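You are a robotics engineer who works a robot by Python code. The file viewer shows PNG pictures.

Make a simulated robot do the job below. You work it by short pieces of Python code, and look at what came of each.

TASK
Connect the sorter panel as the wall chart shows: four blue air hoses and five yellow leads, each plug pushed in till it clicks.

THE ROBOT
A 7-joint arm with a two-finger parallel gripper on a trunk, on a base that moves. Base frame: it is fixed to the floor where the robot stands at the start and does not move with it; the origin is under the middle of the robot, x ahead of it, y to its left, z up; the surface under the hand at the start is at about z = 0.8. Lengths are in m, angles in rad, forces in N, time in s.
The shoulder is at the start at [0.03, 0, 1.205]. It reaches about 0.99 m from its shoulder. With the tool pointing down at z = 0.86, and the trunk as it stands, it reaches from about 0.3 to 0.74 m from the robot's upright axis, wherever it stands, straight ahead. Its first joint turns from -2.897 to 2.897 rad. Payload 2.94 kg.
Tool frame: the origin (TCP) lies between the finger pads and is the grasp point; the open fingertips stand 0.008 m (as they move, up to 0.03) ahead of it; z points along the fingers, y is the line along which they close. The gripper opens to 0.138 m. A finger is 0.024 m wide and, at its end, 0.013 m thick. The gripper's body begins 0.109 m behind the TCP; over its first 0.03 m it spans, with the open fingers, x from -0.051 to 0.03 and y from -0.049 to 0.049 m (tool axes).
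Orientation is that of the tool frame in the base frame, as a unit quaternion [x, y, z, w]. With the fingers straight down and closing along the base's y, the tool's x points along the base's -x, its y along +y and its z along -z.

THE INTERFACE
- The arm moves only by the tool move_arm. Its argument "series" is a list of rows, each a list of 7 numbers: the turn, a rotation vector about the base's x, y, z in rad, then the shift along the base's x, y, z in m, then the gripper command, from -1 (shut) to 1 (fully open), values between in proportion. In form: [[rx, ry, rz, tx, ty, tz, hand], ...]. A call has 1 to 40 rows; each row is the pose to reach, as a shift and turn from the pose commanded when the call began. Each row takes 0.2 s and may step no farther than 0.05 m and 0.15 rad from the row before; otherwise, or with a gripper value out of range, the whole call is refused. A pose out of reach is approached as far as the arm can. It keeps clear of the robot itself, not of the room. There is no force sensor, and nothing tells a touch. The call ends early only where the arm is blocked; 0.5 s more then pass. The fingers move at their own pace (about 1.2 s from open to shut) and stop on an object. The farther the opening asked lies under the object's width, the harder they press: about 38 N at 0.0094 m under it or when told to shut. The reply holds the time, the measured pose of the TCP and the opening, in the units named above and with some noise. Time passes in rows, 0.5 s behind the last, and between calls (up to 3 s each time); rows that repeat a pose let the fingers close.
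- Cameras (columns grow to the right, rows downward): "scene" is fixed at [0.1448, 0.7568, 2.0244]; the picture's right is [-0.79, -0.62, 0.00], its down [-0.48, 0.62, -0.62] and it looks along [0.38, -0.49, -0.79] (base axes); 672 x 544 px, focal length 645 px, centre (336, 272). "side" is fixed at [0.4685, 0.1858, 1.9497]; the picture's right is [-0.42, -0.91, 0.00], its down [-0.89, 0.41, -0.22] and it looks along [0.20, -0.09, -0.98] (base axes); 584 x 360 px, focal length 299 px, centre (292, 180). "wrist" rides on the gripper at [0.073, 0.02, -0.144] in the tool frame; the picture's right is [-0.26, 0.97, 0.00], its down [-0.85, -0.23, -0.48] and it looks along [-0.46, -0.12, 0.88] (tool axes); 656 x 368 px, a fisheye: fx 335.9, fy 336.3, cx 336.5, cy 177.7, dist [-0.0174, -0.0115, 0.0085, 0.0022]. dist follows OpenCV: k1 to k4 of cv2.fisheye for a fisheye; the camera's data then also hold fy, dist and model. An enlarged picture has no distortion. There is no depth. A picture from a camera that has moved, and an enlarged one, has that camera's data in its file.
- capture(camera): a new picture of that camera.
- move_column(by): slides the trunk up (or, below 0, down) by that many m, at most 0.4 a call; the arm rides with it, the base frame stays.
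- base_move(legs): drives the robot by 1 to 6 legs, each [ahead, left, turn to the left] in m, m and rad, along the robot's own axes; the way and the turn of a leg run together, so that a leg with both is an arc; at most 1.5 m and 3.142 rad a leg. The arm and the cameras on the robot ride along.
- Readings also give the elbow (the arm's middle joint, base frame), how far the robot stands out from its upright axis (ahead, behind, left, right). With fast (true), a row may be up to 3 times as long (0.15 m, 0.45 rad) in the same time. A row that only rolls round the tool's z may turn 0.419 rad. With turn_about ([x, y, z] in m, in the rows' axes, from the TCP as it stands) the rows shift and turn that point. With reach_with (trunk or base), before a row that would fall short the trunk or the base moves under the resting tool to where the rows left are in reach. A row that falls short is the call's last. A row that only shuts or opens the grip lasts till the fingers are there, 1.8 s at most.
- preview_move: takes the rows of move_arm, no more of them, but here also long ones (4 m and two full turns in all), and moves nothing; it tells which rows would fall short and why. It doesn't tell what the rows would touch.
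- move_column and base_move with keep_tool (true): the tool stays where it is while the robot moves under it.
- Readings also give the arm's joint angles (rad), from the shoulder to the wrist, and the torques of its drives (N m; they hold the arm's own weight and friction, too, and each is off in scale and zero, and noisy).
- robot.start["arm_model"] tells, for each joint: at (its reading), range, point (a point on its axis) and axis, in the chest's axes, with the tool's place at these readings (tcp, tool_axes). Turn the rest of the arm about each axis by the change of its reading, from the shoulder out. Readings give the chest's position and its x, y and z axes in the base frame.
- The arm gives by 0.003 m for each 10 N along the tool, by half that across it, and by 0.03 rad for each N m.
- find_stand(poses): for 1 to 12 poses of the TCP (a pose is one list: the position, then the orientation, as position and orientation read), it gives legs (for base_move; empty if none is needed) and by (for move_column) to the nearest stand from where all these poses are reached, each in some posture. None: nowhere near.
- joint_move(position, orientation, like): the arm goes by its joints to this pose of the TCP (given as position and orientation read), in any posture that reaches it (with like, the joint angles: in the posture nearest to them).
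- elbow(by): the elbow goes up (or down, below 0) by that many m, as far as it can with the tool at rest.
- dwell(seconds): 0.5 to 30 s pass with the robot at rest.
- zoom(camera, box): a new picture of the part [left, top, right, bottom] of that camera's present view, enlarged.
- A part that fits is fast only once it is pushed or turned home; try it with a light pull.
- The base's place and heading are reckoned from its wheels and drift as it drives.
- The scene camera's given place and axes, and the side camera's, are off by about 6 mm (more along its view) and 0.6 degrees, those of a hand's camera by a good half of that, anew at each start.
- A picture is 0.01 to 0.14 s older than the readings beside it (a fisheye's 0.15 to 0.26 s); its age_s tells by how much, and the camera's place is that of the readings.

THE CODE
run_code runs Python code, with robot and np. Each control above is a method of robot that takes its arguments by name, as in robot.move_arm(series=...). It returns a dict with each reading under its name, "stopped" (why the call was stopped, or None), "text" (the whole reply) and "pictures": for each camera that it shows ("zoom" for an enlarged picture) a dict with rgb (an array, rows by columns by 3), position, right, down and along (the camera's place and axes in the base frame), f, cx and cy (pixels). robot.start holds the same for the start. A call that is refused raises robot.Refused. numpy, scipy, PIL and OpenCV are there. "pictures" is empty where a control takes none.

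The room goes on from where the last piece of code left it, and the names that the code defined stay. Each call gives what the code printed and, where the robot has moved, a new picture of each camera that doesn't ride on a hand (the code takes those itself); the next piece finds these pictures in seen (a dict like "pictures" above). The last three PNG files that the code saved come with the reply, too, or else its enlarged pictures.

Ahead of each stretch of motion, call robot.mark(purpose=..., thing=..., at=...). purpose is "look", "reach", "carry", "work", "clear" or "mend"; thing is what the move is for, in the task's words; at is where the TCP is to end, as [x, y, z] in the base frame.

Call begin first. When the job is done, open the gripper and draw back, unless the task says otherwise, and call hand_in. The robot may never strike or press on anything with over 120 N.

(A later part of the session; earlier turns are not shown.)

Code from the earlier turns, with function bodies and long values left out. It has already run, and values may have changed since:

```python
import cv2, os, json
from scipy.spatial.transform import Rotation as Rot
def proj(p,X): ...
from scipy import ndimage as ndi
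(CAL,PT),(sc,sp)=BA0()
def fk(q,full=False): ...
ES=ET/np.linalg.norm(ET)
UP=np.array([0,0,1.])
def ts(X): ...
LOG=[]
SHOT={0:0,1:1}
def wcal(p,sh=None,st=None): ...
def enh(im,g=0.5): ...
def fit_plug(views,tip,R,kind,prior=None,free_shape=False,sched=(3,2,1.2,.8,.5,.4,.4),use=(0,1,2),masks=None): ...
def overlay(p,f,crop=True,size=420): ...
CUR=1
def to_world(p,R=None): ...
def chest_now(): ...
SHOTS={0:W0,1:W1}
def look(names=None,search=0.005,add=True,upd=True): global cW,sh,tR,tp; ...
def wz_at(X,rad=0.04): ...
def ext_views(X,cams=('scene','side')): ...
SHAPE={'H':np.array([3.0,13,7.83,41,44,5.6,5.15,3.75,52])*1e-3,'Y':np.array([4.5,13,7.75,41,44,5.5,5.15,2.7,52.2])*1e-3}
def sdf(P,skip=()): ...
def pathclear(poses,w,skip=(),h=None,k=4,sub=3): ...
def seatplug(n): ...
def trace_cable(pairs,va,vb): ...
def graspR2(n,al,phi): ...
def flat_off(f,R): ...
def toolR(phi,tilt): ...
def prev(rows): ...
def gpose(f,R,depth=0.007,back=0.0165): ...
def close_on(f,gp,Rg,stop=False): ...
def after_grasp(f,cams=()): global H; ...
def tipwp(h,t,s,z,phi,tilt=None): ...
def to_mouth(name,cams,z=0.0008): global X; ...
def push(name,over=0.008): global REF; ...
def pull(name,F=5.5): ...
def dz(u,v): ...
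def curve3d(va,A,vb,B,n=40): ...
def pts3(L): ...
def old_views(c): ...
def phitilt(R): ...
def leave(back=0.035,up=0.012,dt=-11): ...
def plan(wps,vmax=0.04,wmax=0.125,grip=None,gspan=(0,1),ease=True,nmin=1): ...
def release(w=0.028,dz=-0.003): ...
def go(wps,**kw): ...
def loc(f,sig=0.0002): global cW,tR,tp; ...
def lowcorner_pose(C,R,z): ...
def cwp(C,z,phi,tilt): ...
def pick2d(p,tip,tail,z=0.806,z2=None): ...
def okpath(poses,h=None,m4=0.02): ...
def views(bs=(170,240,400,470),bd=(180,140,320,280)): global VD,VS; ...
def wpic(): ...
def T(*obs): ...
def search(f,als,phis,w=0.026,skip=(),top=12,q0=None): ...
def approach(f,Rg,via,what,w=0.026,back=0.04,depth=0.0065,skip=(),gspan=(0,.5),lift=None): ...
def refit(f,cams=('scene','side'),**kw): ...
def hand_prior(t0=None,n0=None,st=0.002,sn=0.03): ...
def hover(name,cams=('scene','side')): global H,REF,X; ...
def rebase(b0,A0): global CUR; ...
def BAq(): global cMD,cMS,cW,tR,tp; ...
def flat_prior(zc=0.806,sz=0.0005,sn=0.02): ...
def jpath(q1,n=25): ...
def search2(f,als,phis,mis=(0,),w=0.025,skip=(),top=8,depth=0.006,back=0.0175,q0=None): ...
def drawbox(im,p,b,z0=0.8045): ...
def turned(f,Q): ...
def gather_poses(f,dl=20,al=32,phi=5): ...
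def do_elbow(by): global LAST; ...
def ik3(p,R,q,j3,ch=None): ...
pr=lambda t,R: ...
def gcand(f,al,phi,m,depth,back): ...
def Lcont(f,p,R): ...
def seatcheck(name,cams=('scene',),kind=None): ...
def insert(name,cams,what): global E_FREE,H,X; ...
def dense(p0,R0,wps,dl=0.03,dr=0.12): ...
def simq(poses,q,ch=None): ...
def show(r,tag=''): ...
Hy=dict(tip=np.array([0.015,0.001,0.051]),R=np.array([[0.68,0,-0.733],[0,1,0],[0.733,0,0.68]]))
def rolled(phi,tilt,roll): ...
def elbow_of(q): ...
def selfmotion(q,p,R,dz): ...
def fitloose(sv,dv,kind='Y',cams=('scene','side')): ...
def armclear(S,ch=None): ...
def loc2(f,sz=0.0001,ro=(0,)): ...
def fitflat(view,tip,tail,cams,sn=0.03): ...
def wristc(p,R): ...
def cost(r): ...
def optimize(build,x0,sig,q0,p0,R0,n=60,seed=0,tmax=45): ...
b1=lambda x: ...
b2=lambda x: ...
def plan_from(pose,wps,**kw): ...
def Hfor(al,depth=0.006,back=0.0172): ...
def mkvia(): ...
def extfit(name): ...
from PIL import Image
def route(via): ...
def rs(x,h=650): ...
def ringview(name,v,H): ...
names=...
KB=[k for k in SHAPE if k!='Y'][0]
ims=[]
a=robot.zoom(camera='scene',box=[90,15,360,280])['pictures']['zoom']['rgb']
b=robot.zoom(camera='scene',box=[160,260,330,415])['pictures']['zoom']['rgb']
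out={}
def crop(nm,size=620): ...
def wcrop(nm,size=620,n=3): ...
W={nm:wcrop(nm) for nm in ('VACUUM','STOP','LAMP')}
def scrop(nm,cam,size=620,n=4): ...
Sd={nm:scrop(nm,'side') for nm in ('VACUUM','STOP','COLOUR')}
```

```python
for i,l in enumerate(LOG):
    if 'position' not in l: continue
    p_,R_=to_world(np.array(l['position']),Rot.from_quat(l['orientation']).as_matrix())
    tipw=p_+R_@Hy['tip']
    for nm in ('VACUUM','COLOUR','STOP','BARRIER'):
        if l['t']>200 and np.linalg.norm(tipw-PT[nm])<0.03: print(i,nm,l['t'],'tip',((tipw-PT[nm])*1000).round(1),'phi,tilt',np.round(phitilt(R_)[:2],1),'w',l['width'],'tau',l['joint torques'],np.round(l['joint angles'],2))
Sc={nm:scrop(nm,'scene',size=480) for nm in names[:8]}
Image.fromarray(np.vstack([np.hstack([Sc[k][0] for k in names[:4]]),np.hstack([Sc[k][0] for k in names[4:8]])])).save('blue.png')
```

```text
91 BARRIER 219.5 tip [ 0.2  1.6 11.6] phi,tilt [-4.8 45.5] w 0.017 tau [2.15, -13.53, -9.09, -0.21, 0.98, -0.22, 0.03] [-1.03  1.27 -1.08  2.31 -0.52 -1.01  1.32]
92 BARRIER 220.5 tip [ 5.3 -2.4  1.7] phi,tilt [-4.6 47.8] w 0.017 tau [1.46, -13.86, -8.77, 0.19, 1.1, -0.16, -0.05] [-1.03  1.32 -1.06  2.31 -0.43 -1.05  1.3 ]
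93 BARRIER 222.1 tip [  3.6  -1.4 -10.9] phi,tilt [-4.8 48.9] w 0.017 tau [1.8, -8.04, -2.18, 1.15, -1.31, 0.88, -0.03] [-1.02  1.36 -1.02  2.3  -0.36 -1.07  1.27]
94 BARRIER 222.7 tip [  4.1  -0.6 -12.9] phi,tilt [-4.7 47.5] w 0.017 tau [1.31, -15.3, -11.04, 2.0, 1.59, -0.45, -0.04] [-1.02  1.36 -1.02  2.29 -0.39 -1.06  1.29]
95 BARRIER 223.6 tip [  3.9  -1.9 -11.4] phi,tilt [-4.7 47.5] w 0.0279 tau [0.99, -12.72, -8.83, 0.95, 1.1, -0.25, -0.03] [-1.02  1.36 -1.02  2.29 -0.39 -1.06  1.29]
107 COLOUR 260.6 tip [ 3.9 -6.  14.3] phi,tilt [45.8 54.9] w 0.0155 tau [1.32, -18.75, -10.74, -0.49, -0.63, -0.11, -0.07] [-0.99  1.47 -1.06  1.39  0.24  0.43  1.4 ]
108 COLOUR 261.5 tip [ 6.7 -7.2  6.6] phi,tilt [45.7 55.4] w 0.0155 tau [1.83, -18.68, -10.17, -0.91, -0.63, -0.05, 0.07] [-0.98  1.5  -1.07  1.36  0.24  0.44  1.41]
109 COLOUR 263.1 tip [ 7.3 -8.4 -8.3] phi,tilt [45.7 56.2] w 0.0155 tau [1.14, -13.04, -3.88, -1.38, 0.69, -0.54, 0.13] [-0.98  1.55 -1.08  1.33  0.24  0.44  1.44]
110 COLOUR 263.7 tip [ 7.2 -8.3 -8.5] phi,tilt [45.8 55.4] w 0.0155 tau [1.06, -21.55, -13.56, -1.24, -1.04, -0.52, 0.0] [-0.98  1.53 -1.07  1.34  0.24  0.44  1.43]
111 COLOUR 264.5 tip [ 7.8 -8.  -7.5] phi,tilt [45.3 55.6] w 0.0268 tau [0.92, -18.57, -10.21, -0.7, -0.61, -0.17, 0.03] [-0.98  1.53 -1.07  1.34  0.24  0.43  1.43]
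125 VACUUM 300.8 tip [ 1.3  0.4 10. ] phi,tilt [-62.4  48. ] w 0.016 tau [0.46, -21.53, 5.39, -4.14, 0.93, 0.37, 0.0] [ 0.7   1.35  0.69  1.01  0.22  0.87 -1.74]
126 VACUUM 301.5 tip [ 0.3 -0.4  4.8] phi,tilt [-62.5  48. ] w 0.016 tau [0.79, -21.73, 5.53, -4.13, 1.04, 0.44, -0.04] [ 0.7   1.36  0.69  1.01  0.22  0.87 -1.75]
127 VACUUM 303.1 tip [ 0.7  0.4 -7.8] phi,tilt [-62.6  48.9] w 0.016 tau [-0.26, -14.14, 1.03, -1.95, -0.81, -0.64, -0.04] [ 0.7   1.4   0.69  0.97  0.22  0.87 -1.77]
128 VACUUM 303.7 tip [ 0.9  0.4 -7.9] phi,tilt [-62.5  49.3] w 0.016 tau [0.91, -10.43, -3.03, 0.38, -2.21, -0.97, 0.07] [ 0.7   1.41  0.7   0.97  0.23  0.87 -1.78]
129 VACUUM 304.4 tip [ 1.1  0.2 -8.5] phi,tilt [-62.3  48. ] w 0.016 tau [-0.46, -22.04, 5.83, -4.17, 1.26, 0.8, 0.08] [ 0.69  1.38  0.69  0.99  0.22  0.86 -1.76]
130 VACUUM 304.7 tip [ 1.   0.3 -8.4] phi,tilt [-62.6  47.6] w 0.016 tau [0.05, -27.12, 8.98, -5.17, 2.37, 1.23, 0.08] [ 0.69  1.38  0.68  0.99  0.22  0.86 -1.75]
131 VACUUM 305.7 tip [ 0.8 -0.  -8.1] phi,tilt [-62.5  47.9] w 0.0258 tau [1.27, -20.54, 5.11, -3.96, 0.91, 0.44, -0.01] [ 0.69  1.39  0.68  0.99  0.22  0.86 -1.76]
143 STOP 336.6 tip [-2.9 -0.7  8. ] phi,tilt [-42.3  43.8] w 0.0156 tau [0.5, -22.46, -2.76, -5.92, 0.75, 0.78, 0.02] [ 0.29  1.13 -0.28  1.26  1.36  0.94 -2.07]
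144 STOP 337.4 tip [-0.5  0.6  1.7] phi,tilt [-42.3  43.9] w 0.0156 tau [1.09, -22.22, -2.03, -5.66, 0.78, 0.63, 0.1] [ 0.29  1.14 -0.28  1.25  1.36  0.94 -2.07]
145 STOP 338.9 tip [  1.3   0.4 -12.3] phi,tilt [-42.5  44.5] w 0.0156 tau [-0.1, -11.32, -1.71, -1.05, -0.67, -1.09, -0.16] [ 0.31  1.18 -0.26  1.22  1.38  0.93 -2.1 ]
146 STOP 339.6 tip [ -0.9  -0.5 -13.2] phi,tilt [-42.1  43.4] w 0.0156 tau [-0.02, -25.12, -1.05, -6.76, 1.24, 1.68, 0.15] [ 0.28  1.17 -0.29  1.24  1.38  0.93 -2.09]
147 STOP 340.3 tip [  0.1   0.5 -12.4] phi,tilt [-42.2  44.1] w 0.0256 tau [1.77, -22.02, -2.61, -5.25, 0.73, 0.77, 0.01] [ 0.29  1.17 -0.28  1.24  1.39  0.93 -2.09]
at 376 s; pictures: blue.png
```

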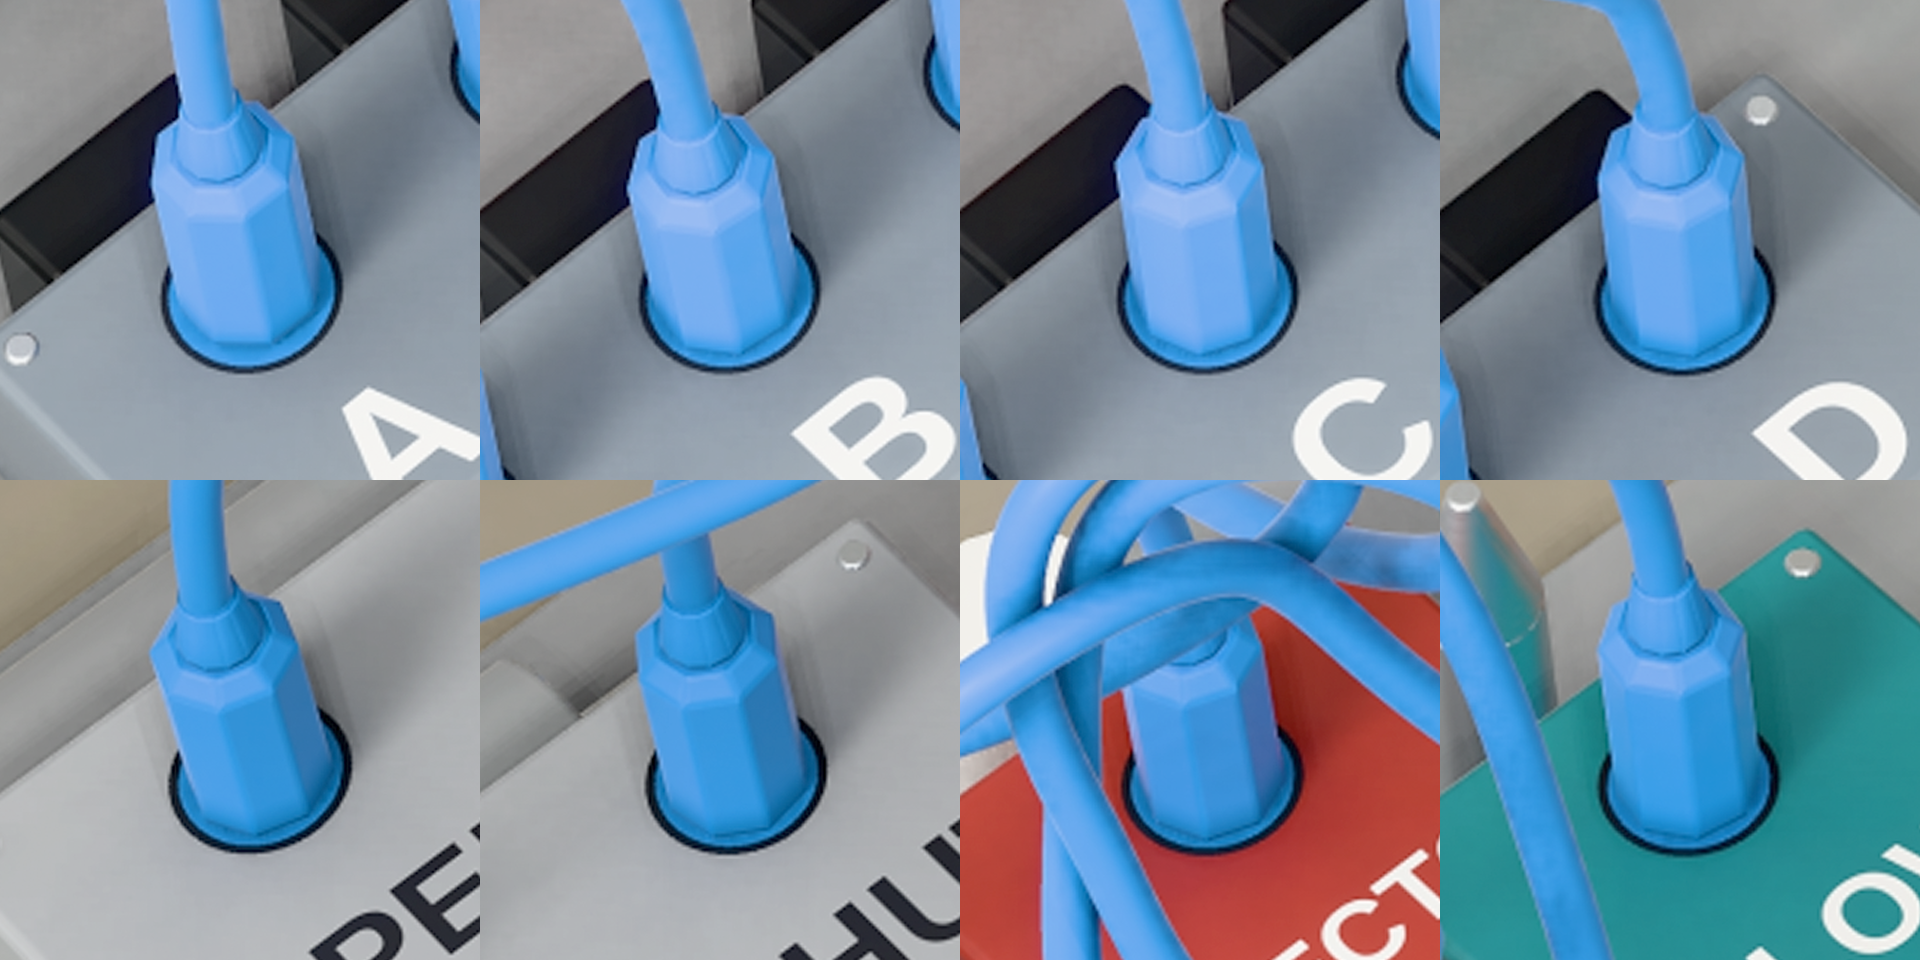

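```python
def fz(ref,r):
    q=np.array(r['joint angles']); pp,RR,pts,axs=fk(q,True); X=pp+RR@np.array([0,0,0.03])
    Jv=np.cross(axs,X-pts); w=1/np.array([.6,.7,.4,.4,.15,.15,.1]); d=np.array(r['joint torques'])-np.array(ref['joint torques'])
    return chest_now()[1]@np.linalg.lstsq(Jv*w[:,None],-d*w,rcond=None)[0]
grp=[];prevp=None
for i,l in enumerate(LOG):
    if 'position' not in l: continue
    R_=Rot.from_quat(l['orientation']).as_matrix(); tipw=np.array(l['position'])+R_@Hy['tip']; vert=(R_@Hy['R'][:,0])[2]<-0.95
    if vert and prevp is not None and np.linalg.norm((tipw-prevp)[:2])<0.012: grp[-1].append((i,l,tipw))
    elif vert: grp.append([(i,l,tipw)])
    prevp=tipw if vert else None
for g_ in grp:
    if len(g_)<3: continue
    print('---',g_[0][2].round(3))
    for i,l,tw in g_: print('  ',i,l['t'],'z',round(tw[2]*1000,1),'w',l['width'],'F',fz(g_[0][1],l).round(1))
```

```text
--- [0.791 0.24  0.877]
   4 17.0 z 876.8 w 0.0161 F [0. 0. 0.]
   5 18.6 z 863.7 w 0.0161 F [-0.2 -0.3  0.5]
   6 19.3 z 860.7 w 0.0161 F [ 0.  -0.5  0.8]
   7 20.5 z 847.1 w 0.0161 F [-1.  -2.9 10.8]
   8 21.1 z 847.0 w 0.0161 F [-0.1 -2.9 20.2]
   9 21.7 z 847.0 w 0.0161 F [ 0.3 -2.3  0.1]
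   10 22.4 z 847.0 w 0.0161 F [ 1.5 -2.8 -5.6]
   11 23.2 z 849.1 w 0.0258 F [-1.  -1.7  2.6]
--- [0.69  0.34  0.839]
   14 35.5 z 839.3 w 0.0162 F [0. 0. 0.]
   15 36.4 z 833.2 w 0.0162 F [ 0.2 -0.4 -0.9]
   16 37.9 z 820.3 w 0.0162 F [-1.6 -0.9 17.8]
   17 38.7 z 821.1 w 0.0162 F [  2.7  -0.5 -10.8]
   18 39.5 z 823.3 w 0.0277 F [ 2.4  0.1 -2.8]
--- [0.798 0.329 0.869]
   31 79.7 z 868.9 w 0.0157 F [0. 0. 0.]
   32 80.5 z 861.7 w 0.0157 F [-0.   0.1 -0.8]
   33 82.1 z 847.6 w 0.0157 F [-2.9 -0.7 14.7]
   34 83.0 z 847.7 w 0.0157 F [ 0.8 -1.1 -4.8]
   35 83.8 z 849.6 w 0.0255 F [-0.1 -0.2  0.1]
--- [0.685 0.297 0.843]
   39 94.0 z 842.8 w 0.017 F [0. 0. 0.]
   40 94.7 z 836.2 w 0.017 F [ 0.1  0.6 -0.3]
   41 96.0 z 823.6 w 0.017 F [-3.4 -2.3 20.2]
   42 96.7 z 822.6 w 0.017 F [-0.7 -1.  -5.2]
   43 97.3 z 823.1 w 0.0286 F [ 0.9  0.  -0.9]
--- [0.774 0.16  0.871]
   50 126.4 z 870.5 w 0.0156 F [0. 0. 0.]
   51 127.2 z 861.7 w 0.0156 F [-0.   0.1  0.3]
   52 128.5 z 848.8 w 0.0156 F [-1.3 -1.9 15.9]
   53 129.2 z 848.4 w 0.0156 F [ 4.4  2.3 -6.3]
   54 130.0 z 847.9 w 0.0248 F [0.3 0.2 0.4]
--- [0.671 0.254 0.848]
   60 146.6 z 847.5 w 0.017 F [0. 0. 0.]
   61 147.3 z 837.6 w 0.017 F [ 2.   2.2 -4.1]
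   62 148.9 z 824.8 w 0.017 F [-1.1  0.2 15. ]
   63 149.6 z 826.1 w 0.017 F [ 5.4  1.1 -8.8]
   64 150.3 z 827.1 w 0.0283 F [ 1.9  1.  -3.2]
--- [0.67  0.209 0.847]
   68 168.5 z 847.0 w 0.016 F [0. 0. 0.]
   69 169.4 z 836.2 w 0.016 F [-1.2 -0.9 -0.6]
   70 171.5 z 823.0 w 0.016 F [-0.9 -1.7 15.5]
   71 172.3 z 822.0 w 0.016 F [ 0.3  0.1 -5.7]
   72 173.1 z 824.0 w 0.029 F [-0.6 -1.   0.9]
--- [0.812 0.4   0.871]
   75 181.4 z 870.7 w 0.0156 F [0. 0. 0.]
   76 182.5 z 864.0 w 0.0156 F [-0.1 -0.3  0.2]
   77 184.3 z 847.8 w 0.0156 F [-1.3  0.2 13. ]
   78 185.0 z 849.1 w 0.0156 F [ 1.9  0.4 -6.2]
   79 185.9 z 850.8 w 0.029 F [0.2 0.5 0.4]
--- [ 0.634 -0.057  0.845]
   84 205.0 z 844.9 w 0.0162 F [0. 0. 0.]
   85 205.9 z 836.6 w 0.0162 F [ 0.7  1.8 -2.5]
   86 207.4 z 823.1 w 0.0162 F [-1.3  0.2 18.1]
   87 208.4 z 823.2 w 0.0162 F [ 2.1  2.5 -7.2]
   88 210.0 z 823.7 w 0.0287 F [ 0.4  1.2 -2.1]
--- [0.762 0.051 0.871]
   91 219.5 z 871.5 w 0.017 F [0. 0. 0.]
   92 220.5 z 861.6 w 0.017 F [ 0.8 -0.1 -0.6]
   93 222.1 z 849.0 w 0.017 F [ 0.1  0.4 14. ]
   94 222.7 z 847.0 w 0.017 F [ 6.8 -0.7 -9.2]
   95 223.6 z 848.5 w 0.0279 F [ 2.8 -0.4 -2.1]
--- [ 0.625 -0.144  0.845]
   100 245.9 z 845.4 w 0.0159 F [0. 0. 0.]
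   101 246.7 z 838.9 w 0.0159 F [ 0.2 -0.1 -0.5]
   102 248.3 z 823.7 w 0.0159 F [-0.7 -0.6 15.3]
   103 249.1 z 823.9 w 0.0159 F [ 1.5  0.2 -5.6]
   104 250.1 z 825.4 w 0.0263 F [ 0.8  0.1 -0.6]
--- [ 0.755 -0.038  0.874]
   107 260.6 z 874.3 w 0.0155 F [0. 0. 0.]
   108 261.5 z 866.5 w 0.0155 F [-0.3  0.1  0.9]
   109 263.1 z 851.6 w 0.0155 F [-3.8  0.1 14. ]
   110 263.7 z 851.4 w 0.0155 F [-0.5 -0.6 -5. ]
   111 264.5 z 852.4 w 0.0268 F [ 0.  -0.5  0.6]
--- [ 0.643 -0.014  0.847]
   116 285.8 z 846.6 w 0.0155 F [0. 0. 0.]
   117 286.5 z 835.6 w 0.0155 F [-0.2  0.3  0.5]
   118 288.4 z 823.0 w 0.0155 F [-5.6  2.5 16. ]
   119 289.0 z 823.0 w 0.0155 F [ 2.9 -0.4 -6.2]
   120 290.1 z 821.8 w 0.0242 F [-2.   0.2  1.4]
--- [ 0.742 -0.113  0.87 ]
   125 300.8 z 869.9 w 0.016 F [0. 0. 0.]
   126 301.5 z 864.7 w 0.016 F [ 0.3  0.1 -0.7]
   127 303.1 z 852.1 w 0.016 F [-2.8 -0.8 13. ]
   128 303.7 z 852.0 w 0.016 F [-1.5 -0.1 20.6]
   129 304.4 z 851.4 w 0.016 F [ 0.7 -0.8 -1.6]
   130 304.7 z 851.5 w 0.016 F [ 1.8 -0.7 -9.6]
   131 305.7 z 851.8 w 0.0258 F [0.6 0.2 0.3]
--- [ 0.617 -0.186  0.844]
   135 321.0 z 843.9 w 0.0159 F [0. 0. 0.]
   136 321.8 z 835.3 w 0.0159 F [-0.6 -0.2 -0.1]
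   137 323.5 z 823.2 w 0.0159 F [-3.2 -0.2 18.8]
   138 324.1 z 823.3 w 0.0159 F [ 2.4  0.3 -4. ]
   139 325.1 z 823.2 w 0.0267 F [0.1 0.2 0.6]
--- [ 0.737 -0.197  0.982]
   142 334.9 z 981.7 w 0.0156 F [0. 0. 0.]
   143 336.6 z 867.9 w 0.0156 F [ 1.2 -1.  -0.9]
   144 337.4 z 861.6 w 0.0156 F [ 0.4 -1.1  0.1]
   145 338.9 z 847.6 w 0.0156 F [-4.1 -2.4 16.8]
   146 339.6 z 846.8 w 0.0156 F [ 1.5 -2.9 -4.8]
   147 340.3 z 847.5 w 0.0256 F [ 2.  -0.8 -0.9]
--- [ 0.63  -0.098  0.848]
   150 353.9 z 847.9 w 0.0155 F [0. 0. 0.]
   151 354.8 z 836.2 w 0.0155 F [ 1.2  0.1 -1.3]
   152 356.6 z 822.8 w 0.0155 F [-1.4 -0.6 15.4]
   153 357.3 z 822.5 w 0.0155 F [  6.1  -1.4 -11. ]
   154 358.1 z 823.0 w 0.0235 F [ 0.4 -0.5 -0.4]
--- [ 0.721 -0.275  0.87 ]
   157 369.4 z 870.1 w 0.0158 F [0. 0. 0.]
   158 370.2 z 857.9 w 0.0158 F [ 1.  -0.2 -1.1]
   159 371.7 z 844.1 w 0.0158 F [-1.3  0.8 17.3]
   160 372.4 z 844.5 w 0.0158 F [ 4.3  0.2 -3.7]
   161 372.8 z 844.5 w 0.0158 F [ 4.6  0.  -6.3]
   162 373.6 z 846.0 w 0.0254 F [ 0.8 -0.6 -0.8]
at 376 s; pictures: none, as the robot has not moved
```

```python
import os,glob
def oldcrop(k,nm,size=300):
    W_=SHOTS[k]; st=SHOT.get(k,None)
    if st is None: st=SHOT[max([j for j in SHOT if j<=k],default=min(SHOT))] if k<=max(SHOT) else CUR
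    c=wcal(W_,st=st); X_=PT[nm]+0.006*UP; d=X_-c['position']; dist=np.linalg.norm(d); u=proj(c,X_)
    if dist>0.3 or d@c['along']<0 or not(20<u[0]<636 and 20<u[1]<300): return None
    z=d/dist; dn=-UP-z*(-UP@z); dn/=np.linalg.norm(dn); rt=np.cross(dn,z); g_=(np.arange(size)-size/2)/size*0.05
    Pp=X_+g_[None,:,None]*rt+g_[:,None,None]*dn; uv=proj(c,Pp).astype(np.float32)
    im=enh(cv2.remap(W_['rgb'],uv[...,0],uv[...,1],cv2.INTER_CUBIC),0.7).copy(); cv2.putText(im,'%d d%.2f'%(k,dist),(4,18),0,0.6,(255,0,0),2); return im
for nm in ('A','VACUUM'):
    L=[(k,oldcrop(k,nm)) for k in sorted(SHOTS)]; L=[(k,x) for k,x in L if x is not None]; print(nm,[k for k,x in L])
    L=[x for k,x in L if (nm=='A' and k>=12) or (nm=='VACUUM' and k>=112)][:24]
    while len(L)%6: L.append(np.zeros_like(L[0]))
    Image.fromarray(np.vstack([np.hstack(L[i:i+6]) for i in range(0,len(L),6)])).save('old%s.png'%nm)
```

```text
A [5, 6, 7, 8, 9, 10, 11, 12, 13, 14, 15, 16, 17, 18, 19, 22, 26, 27, 28, 29, 30, 31, 32, 33, 34, 35, 36, 37, 38, 48, 52, 53, 54, 55, 56, 57, 58, 68, 69, 70, 71]
VACUUM [75, 76, 77, 78, 81, 82, 83, 84, 91, 92, 95, 96, 97, 98, 111, 112, 113, 114, 115, 116, 117, 128, 129, 130, 131, 132, 133, 138, 139, 140, 143, 144, 145, 146, 147, 148]
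at 376 s; pictures: oldA.png, oldVACUUM.png
```

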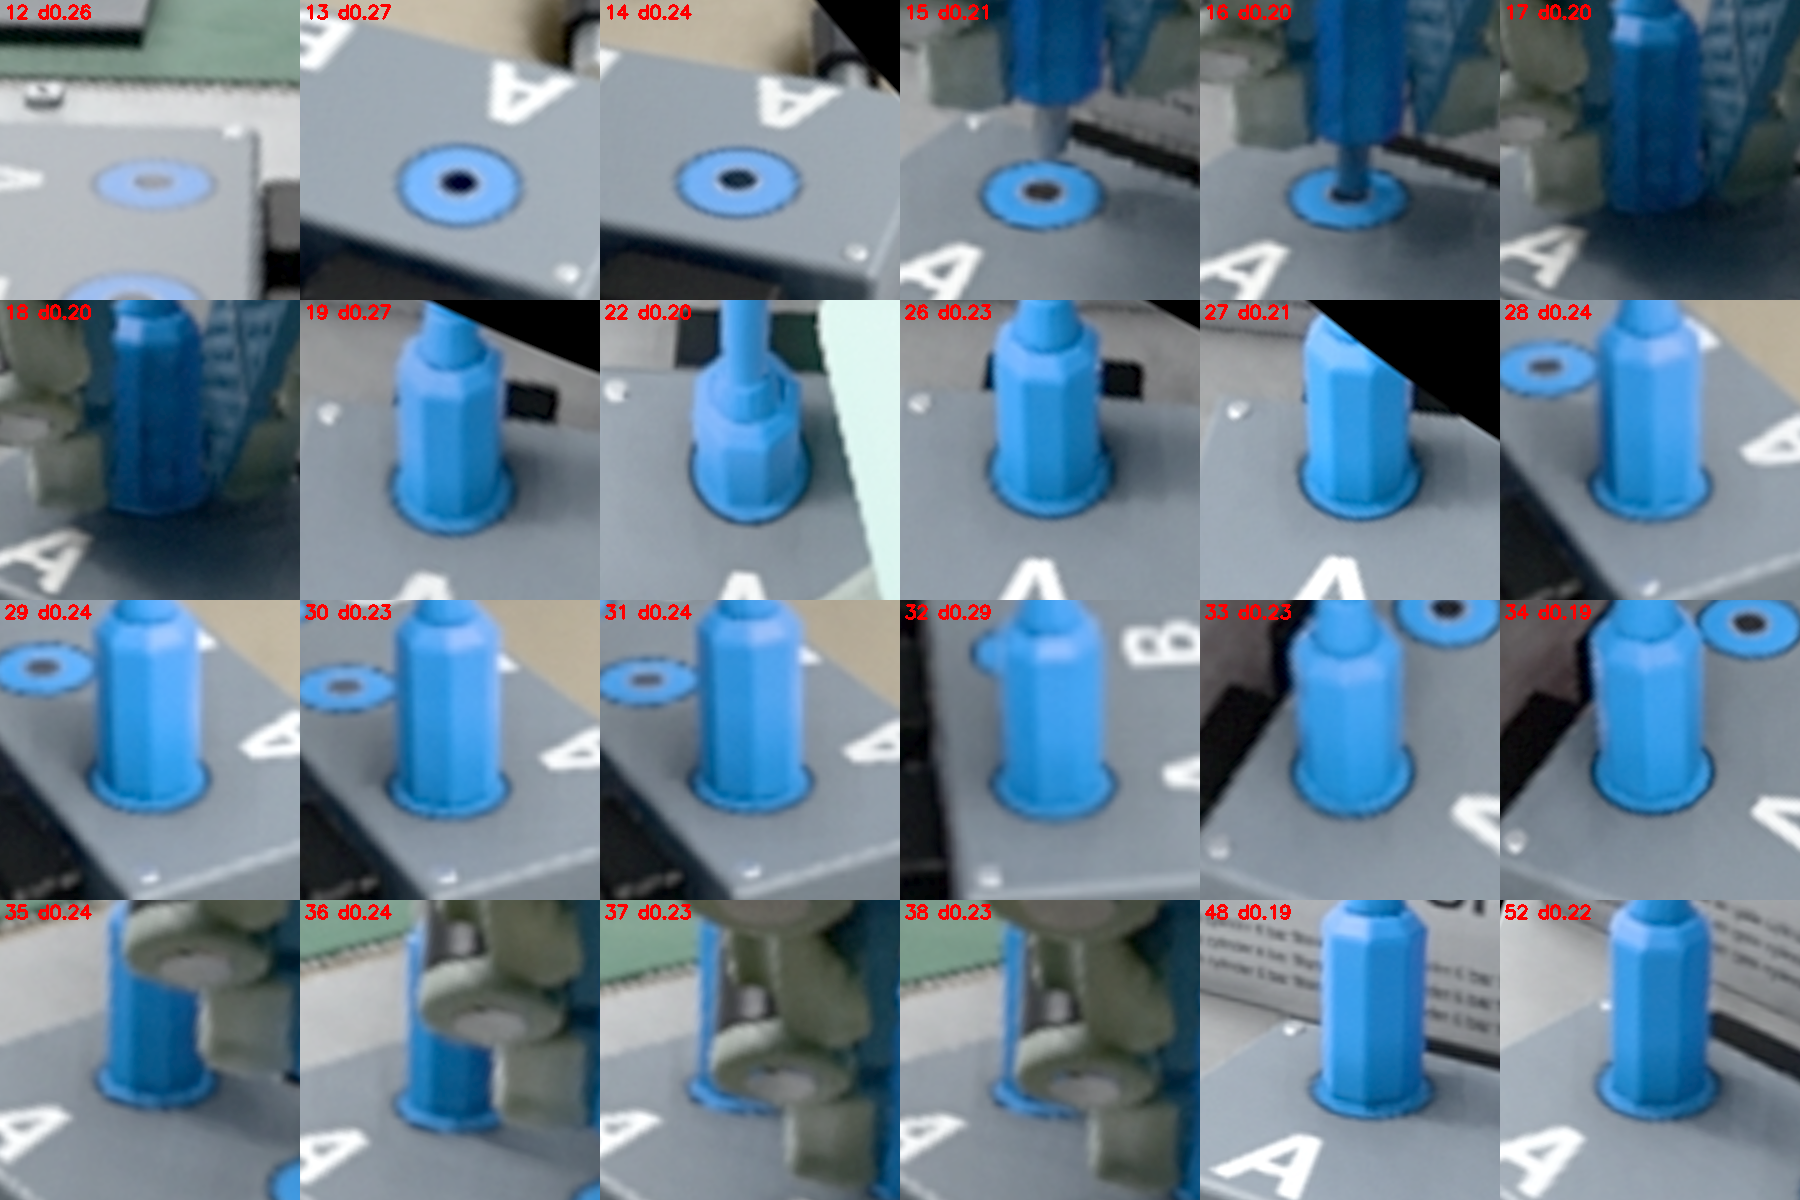

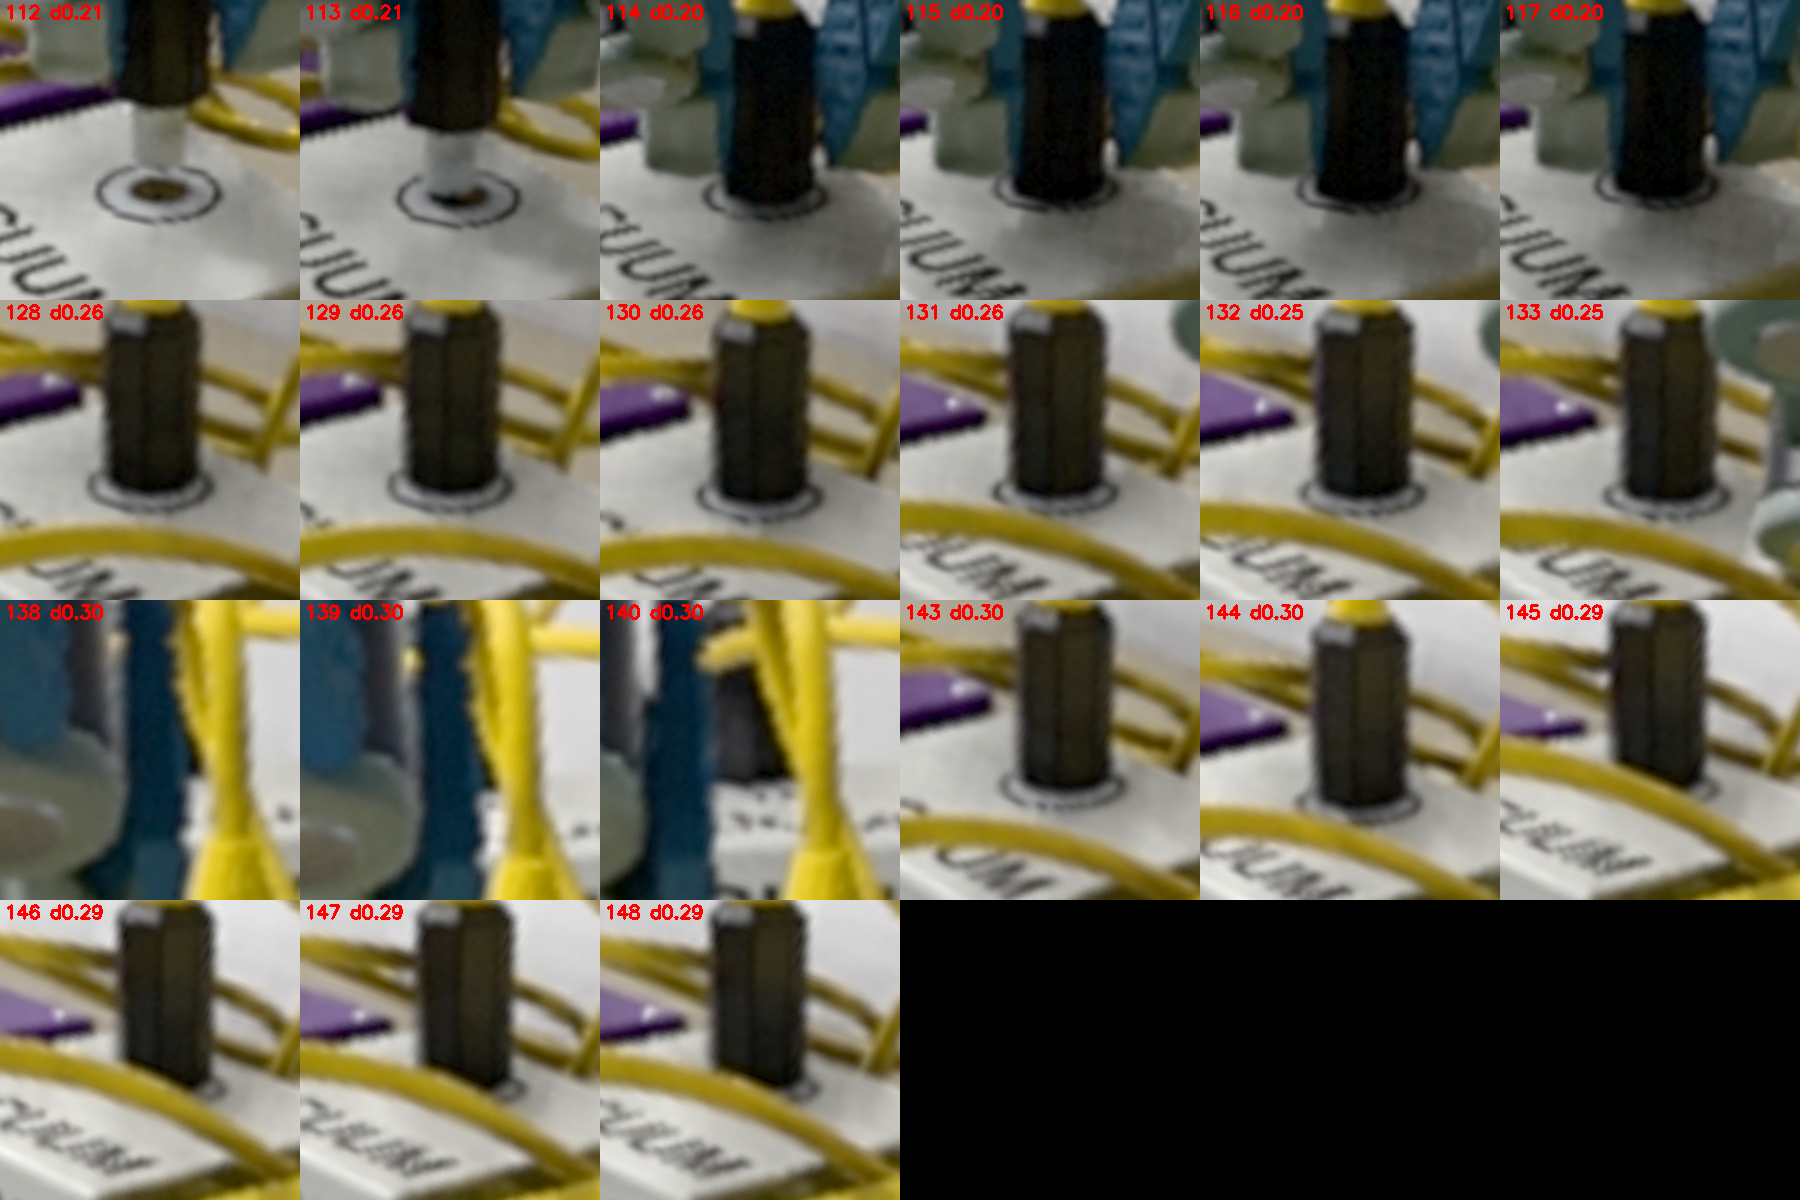

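```python
fs=sorted(glob.glob('pics/*.png')); print(len(fs),fs[:5],fs[-5:])
zz=[f for f in fs if 'zoom' in f]; print(len(zz)); im=Image.open(zz[-1]); print(im.size,{k:str(v)[:300] for k,v in im.info.items()})
```

```text
1685 ['pics/000_scene.png', 'pics/000_side.png', 'pics/000_wrist.png', 'pics/001_scene.png', 'pics/001_side.png'] ['pics/996_zoom.png', 'pics/997_zoom.png', 'pics/998_scene.png', 'pics/998_side.png', 'pics/999_zoom.png']
1246
(672, 544) {}
at 376 s; pictures: none, as the robot has not moved
```

```python
num=lambda f:int(os.path.basename(f).split('_')[0])
fs=sorted(fs,key=num); wr=[f for f in fs if 'wrist' in f]
sig=lambda a:a[::37,::41].tobytes()
WS={sig(np.array(Image.open(f).convert('RGB'))):num(f) for f in wr}
SN={k:WS.get(sig(SHOTS[k]['rgb'])) for k in SHOTS}
print({k:SN[k] for k in (15,16,17,18,19,20,112,113,114,115,116,117,118)})
for lo,hi in ((SN[16],SN[19]+3),(SN[113],SN[118])):
    print([(num(f),os.path.basename(f).split('_')[1][:-4],Image.open(f).size) for f in fs if lo<=num(f)<=hi])
```

```text
{15: 285, 16: 299, 17: 312, 18: 323, 19: 344, 20: 349, 112: 1327, 113: 1337, 114: 1345, 115: 1354, 116: 1362, 117: 1372, 118: 1380}
[(299, 'wrist', (656, 368)), (300, 'zoom', (656, 656)), (301, 'zoom', (656, 656)), (302, 'zoom', (656, 656)), (303, 'zoom', (656, 656)), (304, 'zoom', (656, 656)), (305, 'zoom', (656, 656)), (306, 'zoom', (656, 656)), (307, 'zoom', (656, 656)), (308, 'zoom', (672, 544)), (309, 'zoom', (584, 360)), (310, 'scene', (672, 544)), (310, 'side', (584, 360)), (312, 'wrist', (656, 368)), (313, 'zoom', (656, 656)), (314, 'zoom', (656, 656)), (315, 'zoom', (656, 656)), (316, 'zoom', (656, 656)), (317, 'zoom', (656, 656)), (318, 'zoom', (656, 656)), (319, 'zoom', (656, 656)), (320, 'zoom', (656, 656)), (321, 'scene', (672, 544)),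 (321, 'side', (584, 360)), (323, 'wrist', (656, 368)), (324, 'zoom', (656, 656)), (325, 'zoom', (656, 656)), (326, 'zoom', (656, 656)), (327, 'zoom', (656, 656)), (328, 'zoom', (656, 656)), (329, 'zoom', (656, 656)), (330, 'zoom', (656, 656)), (331, 'zoom', (656, 656)), (332, 'zoom', (672, 544)), (333, 'zoom', (584, 360)), (334, 'scene', (672, 544)), (334, 'side', (584, 360)), (335, 'zoom', (672, 544)), (336, 'zoom', (584, 360)), (338, 'scene', (672, 544)), (338, 'side', (584, 360)), (339, 'zoom', (672, 544)), (341, 'scene', (672, 544)), (341, 'side', (584, 360)), (344, 'wrist', (656, 368)), (345, 'zoom', (656, 656)), (346, 'zoom', (656, 656)), (347, 'scene', (672, 544)), (347, 'side', (584, 360))]
[(1337, 'wrist', (656, 368)), (1338, 'zoom', (656, 656)), (1339, 'zoom', (656, 656)), (1340, 'zoom', (656, 656)), (1341, 'zoom', (656, 656)), (1342, 'zoom', (672, 544)), (1343, 'zoom', (584, 360)), (1345, 'wrist', (656, 368)), (1346, 'zoom', (656, 656)), (1347, 'zoom', (656, 656)), (1348, 'zoom', (656, 656)), (1349, 'zoom', (656, 656)), (1350, 'zoom', (672, 544)), (1351, 'zoom', (584, 360)), (1352, 'scene', (672, 544)), (1352, 'side', (584, 360)), (1354, 'wrist', (656, 368)), (1355, 'zoom', (656, 656)), (1356, 'zoom', (656, 656)), (1357, 'zoom', (656, 656)), (1358, 'zoom', (656, 656)), (1359, 'zoom', (672, 544)), (1360, 'scene', (672, 544)), (1360, 'side', (584, 360)), (1362, 'wrist', (656, 368)), (1363, 'zoom', (656, 656)), (1364, 'zoom', (656, 656)), (1365, 'zoom', (656, 656)), (1366, 'zoom', (656, 656)), (1367, 'zoom', (672, 544)), (1368, 'zoom', (672, 544)), (1369, 'zoom', (584, 360)), (1370, 'scene', (672, 544)), (1370, 'side', (584, 360)), (1372, 'wrist', (656, 368)), (1373, 'zoom', (656, 656)), (1374, 'zoom', (656, 656)), (1375, 'zoom', (672, 544)), (1376, 'zoom', (584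, 360)), (1377, 'scene', (672, 544)), (1377, 'side', (584, 360)), (1380, 'wrist', (656, 368))]
at 376 s; pictures: none, as the robot has not moved
```

```python
def P_(n): return np.array(Image.open([f for f in fs if num(f)==n][0]).convert('RGB'))
def tile(ns,h=380,cols=5,name='t.png'):
    L=[]
    for n_ in ns:
        a=enh(P_(n_),0.7); m=min(a.shape[:2]); y0=(a.shape[0]-m)//2; x0=(a.shape[1]-m)//2; a=cv2.resize(a[y0:y0+m,x0:x0+m],(h,h),interpolation=cv2.INTER_AREA).copy(); cv2.putText(a,str(n_),(4,20),0,0.7,(255,0,0),2); L.append(a)
    while len(L)%cols: L.append(np.zeros_like(L[0]))
    Image.fromarray(np.vstack([np.hstack(L[i:i+cols]) for i in range(0,len(L),cols)])).save(name)
tile([1346,1347,1348,1349,1350,1355,1356,1357,1358,1359,1363,1364,1365,1366,1367,1368,1373,1374,1375,1376],name='t1.png')
tile([313,314,319,320,324,330,331,332,333,335,336,339,345,346],name='t2.png')
```

```text
at 376 s; pictures: t1.png, t2.png
```

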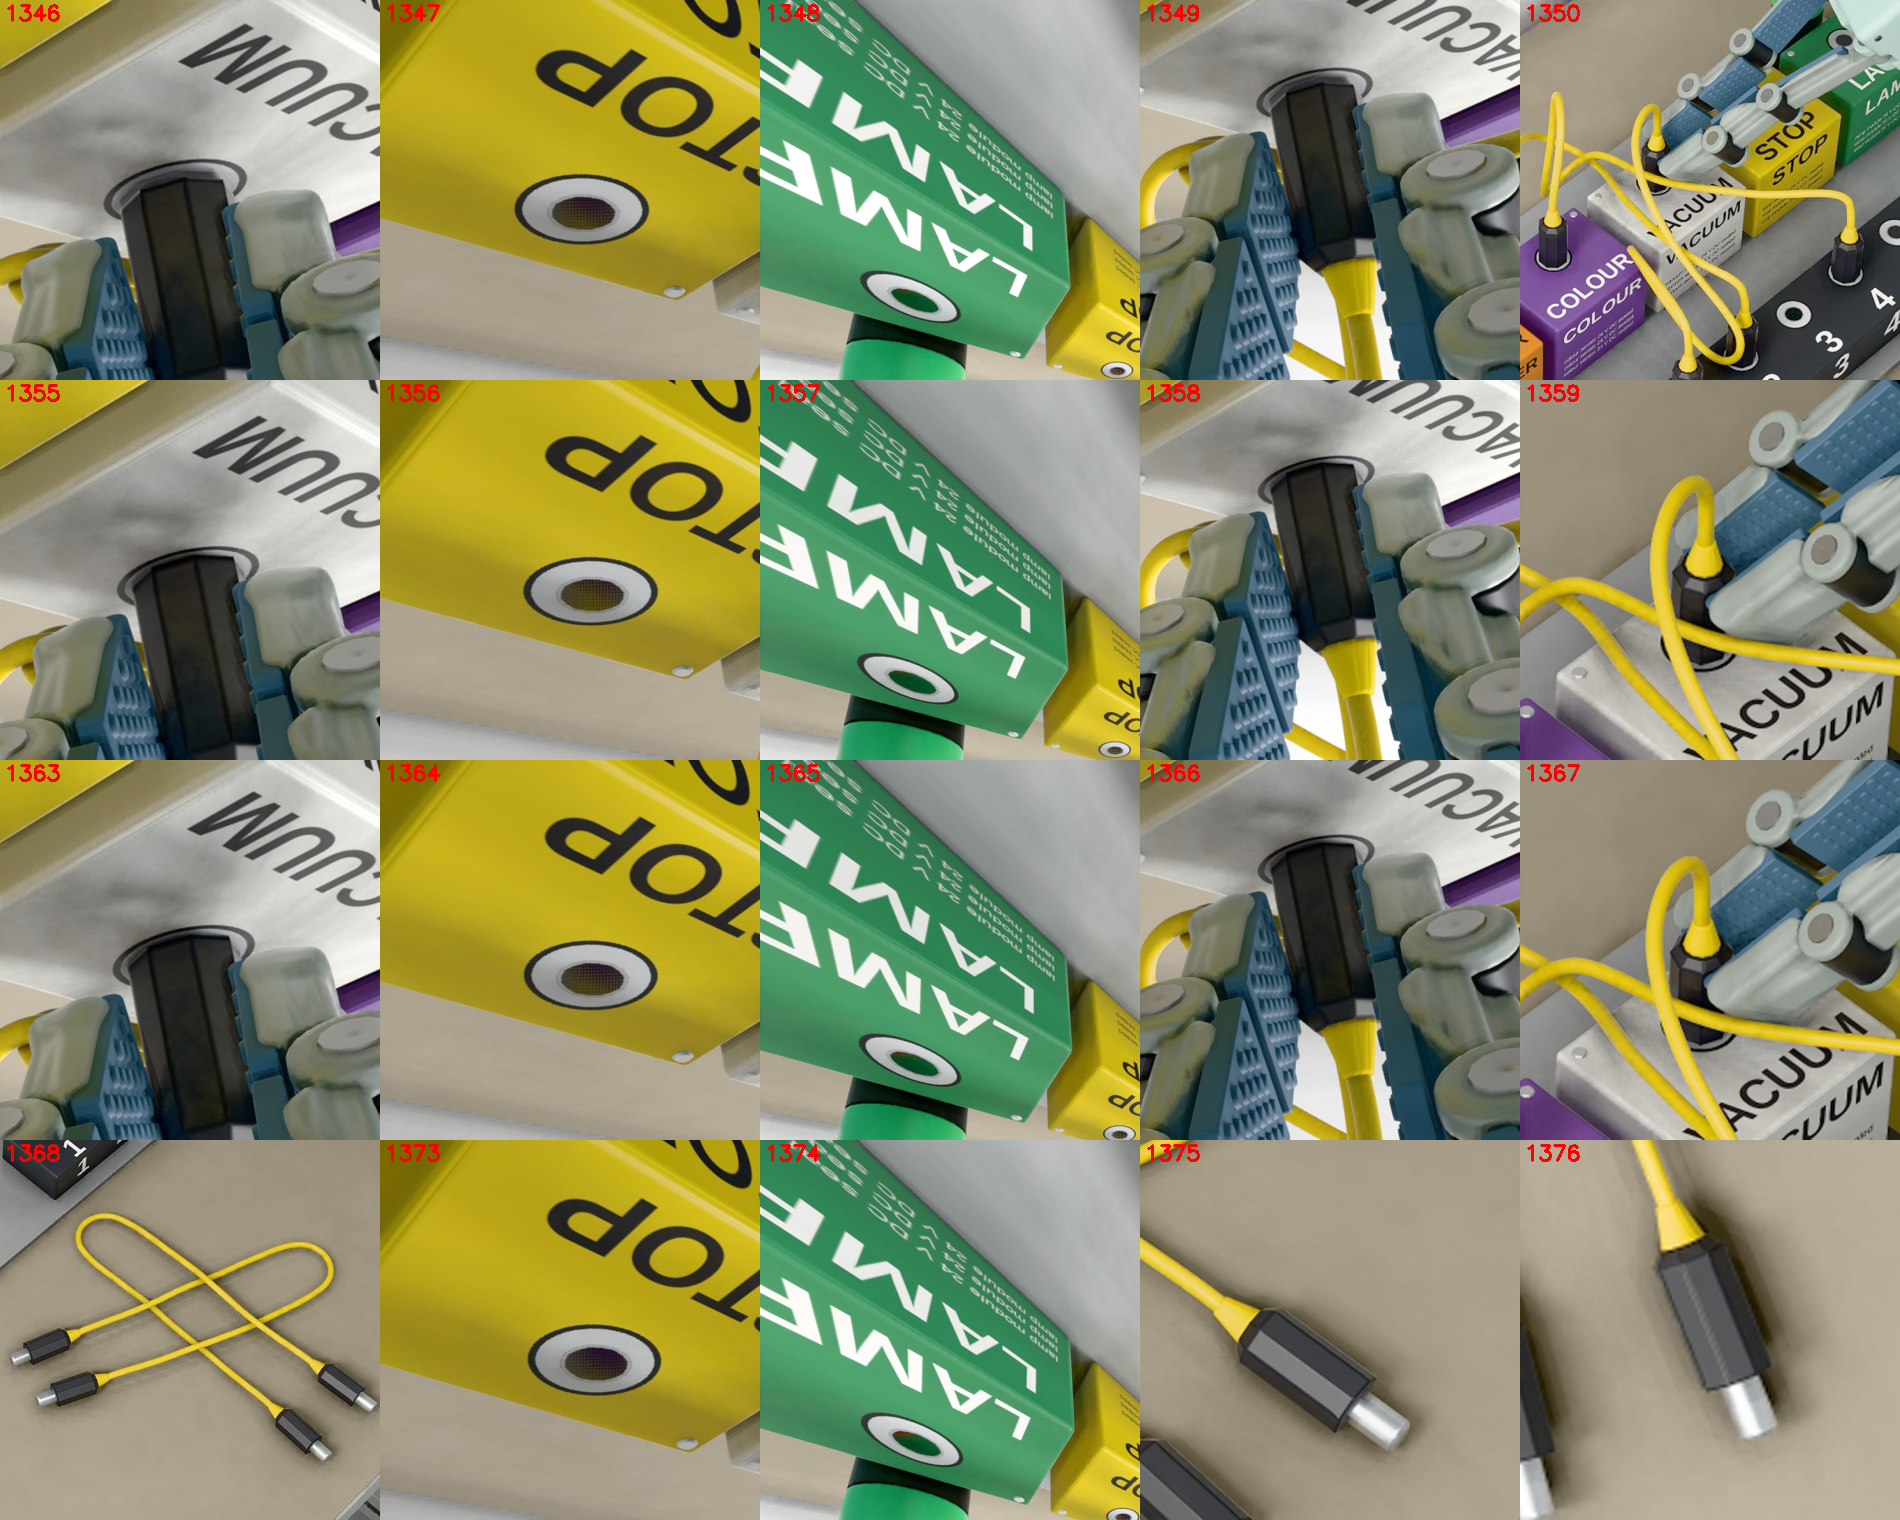

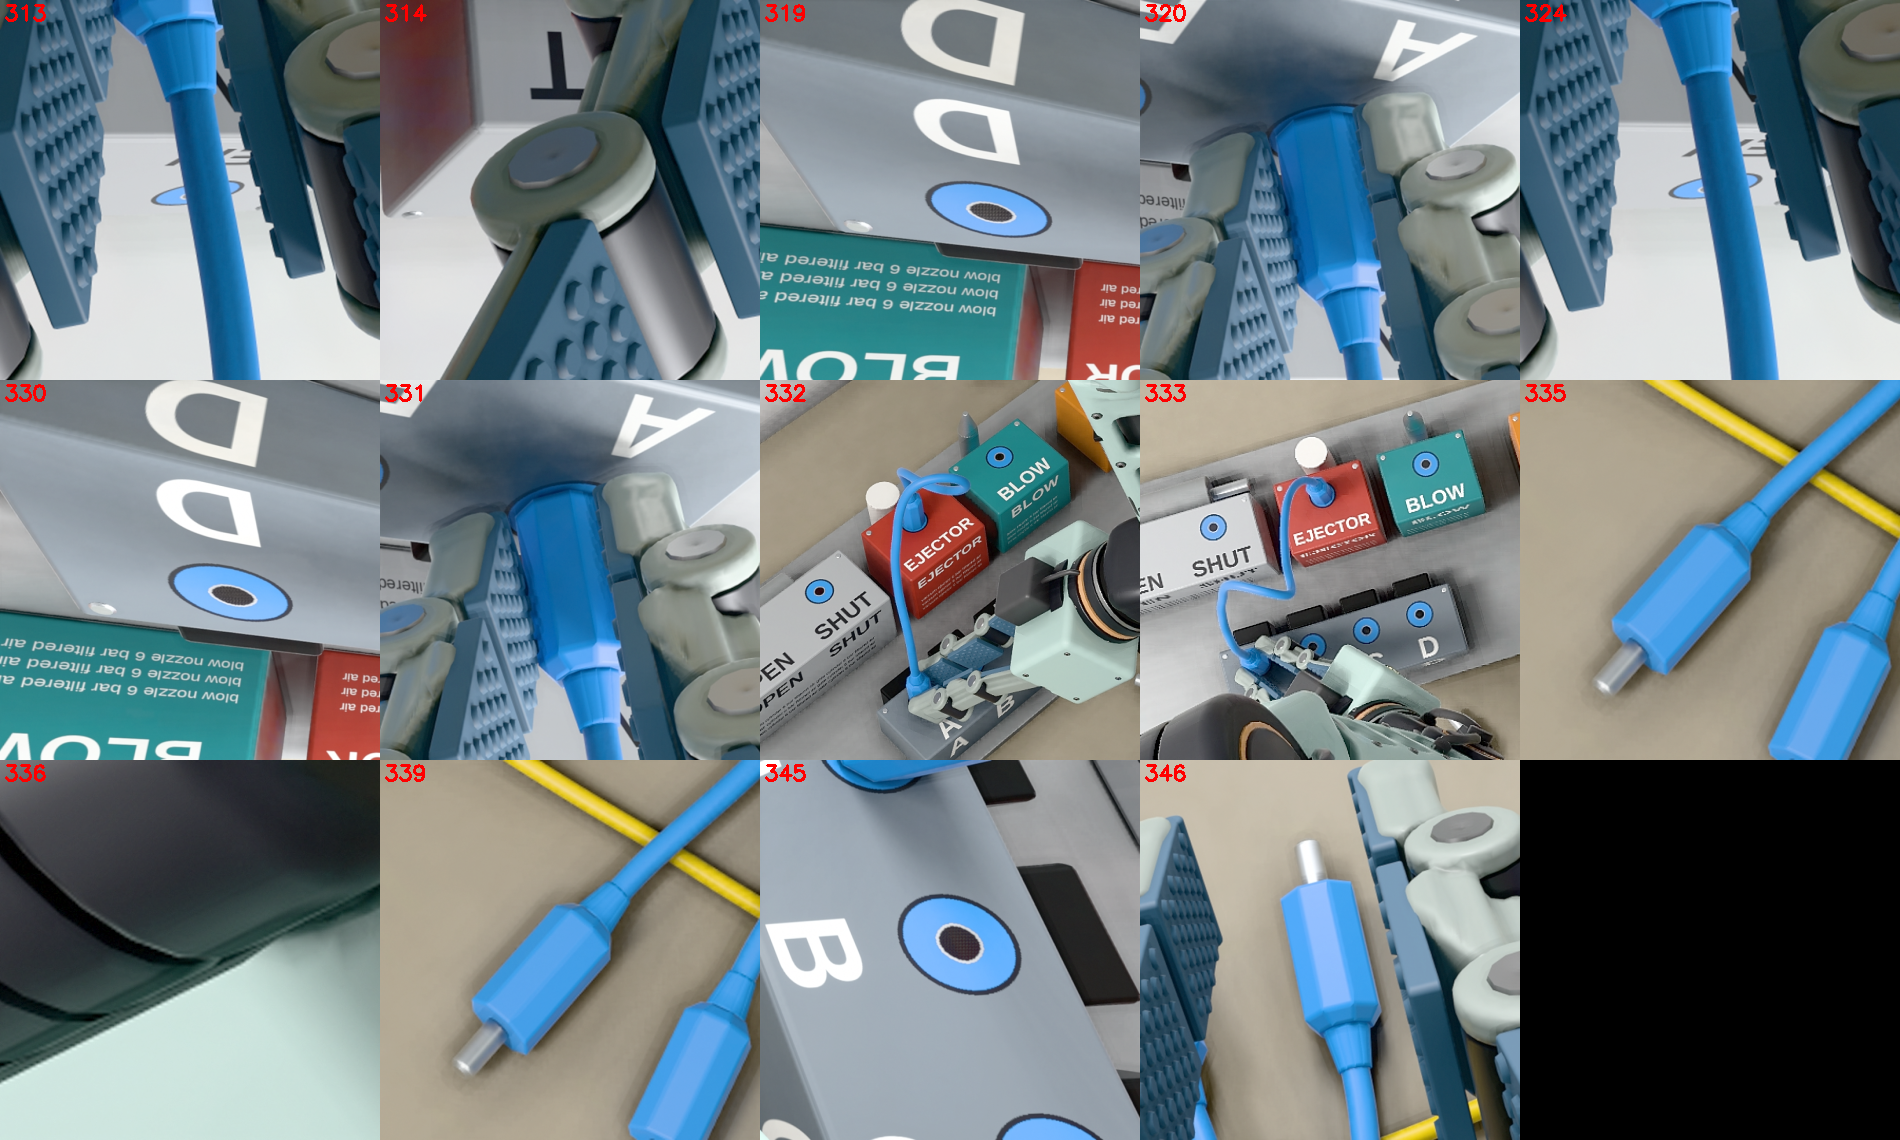

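```python
def avgview(nm,cam='scene',n=4):
    vs=[ext_views(PT[nm]+0.012*UP,(cam,))[0] for _ in range(n)]; v=dict(vs[0]); v['rgb']=np.mean([x['rgb'] for x in vs],0); return v
def arcprof(v,c,rad,dzs,span=40):
    d=v['position']-c; a0=np.arctan2(d[1],d[0]); a=a0+np.radians(np.linspace(-span,span,41)); G=v['rgb'].sum(2).astype(np.float32)
    P=c+rad*np.c_[np.cos(a),np.sin(a),0*a]; uv=proj(v,P[None]+dzs[:,None,None]*UP).astype(np.float32)
    return cv2.remap(G,uv[...,0],uv[...,1],cv2.INTER_CUBIC)
def height(nm,v=None,plot=None):
    v=v or avgview(nm); blue=names.index(nm)<8; dzs=np.arange(-0.004,0.00401,0.00005)
    pr=np.median(arcprof(v,PT[nm],0.0106 if blue else 0.0096,dzs),1)
    g1=ndi.gaussian_filter1d(pr,3,order=1); m=np.abs(dzs)<0.0028; zr=dzs[m][np.argmax(g1[m])]      # ring's inner edge: dark to bright going up
    pc_=np.median(arcprof(v,PT[nm]+0.031*UP,0.0052,dzs),1)
    s_=ndi.gaussian_filter1d(pc_,5,order=2) if blue else ndi.gaussian_filter1d(pc_,3,order=1); m=np.abs(dzs)<0.0035; zc=dzs[m][np.argmax(s_[m])]
    return zr*1000,zc*1000,(zc-zr)*1000
AV={nm:avgview(nm) for nm in names}
for nm in names: print(nm.ljust(8),np.round(height(nm,AV[nm]),2))
```

```text
A        [1.4 3.5 2.1]
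B        [1.45 1.45 0.  ]
C        [1.35 1.85 0.5 ]
D        [ 1.15  0.75 -0.4 ]
OPEN     [ 1.6  0.2 -1.4]
SHUT     [ 1.5  -0.05 -1.55]
EJECTOR  [ 1.5  -0.45 -1.95]
BLOW     [ 1.4  0.5 -0.9]
n1       [-0.2  0.7  0.9]
n2       [-0.4  0.4  0.8]
n3       [-0.25  0.55  0.8 ]
n4       [-0.2  0.2  0.4]
n5       [-0.25  0.8   1.05]
BARRIER  [-0.2   0.55  0.75]
COLOUR   [-0.3  0.5  0.8]
VACUUM   [-0.2  1.3  1.5]
STOP     [-0.1  0.3  0.4]
LAMP     [-0.2 -0.2  0. ]
at 376 s; pictures: 1824_zoom.png, 1825_zoom.png, 1826_zoom.png
```

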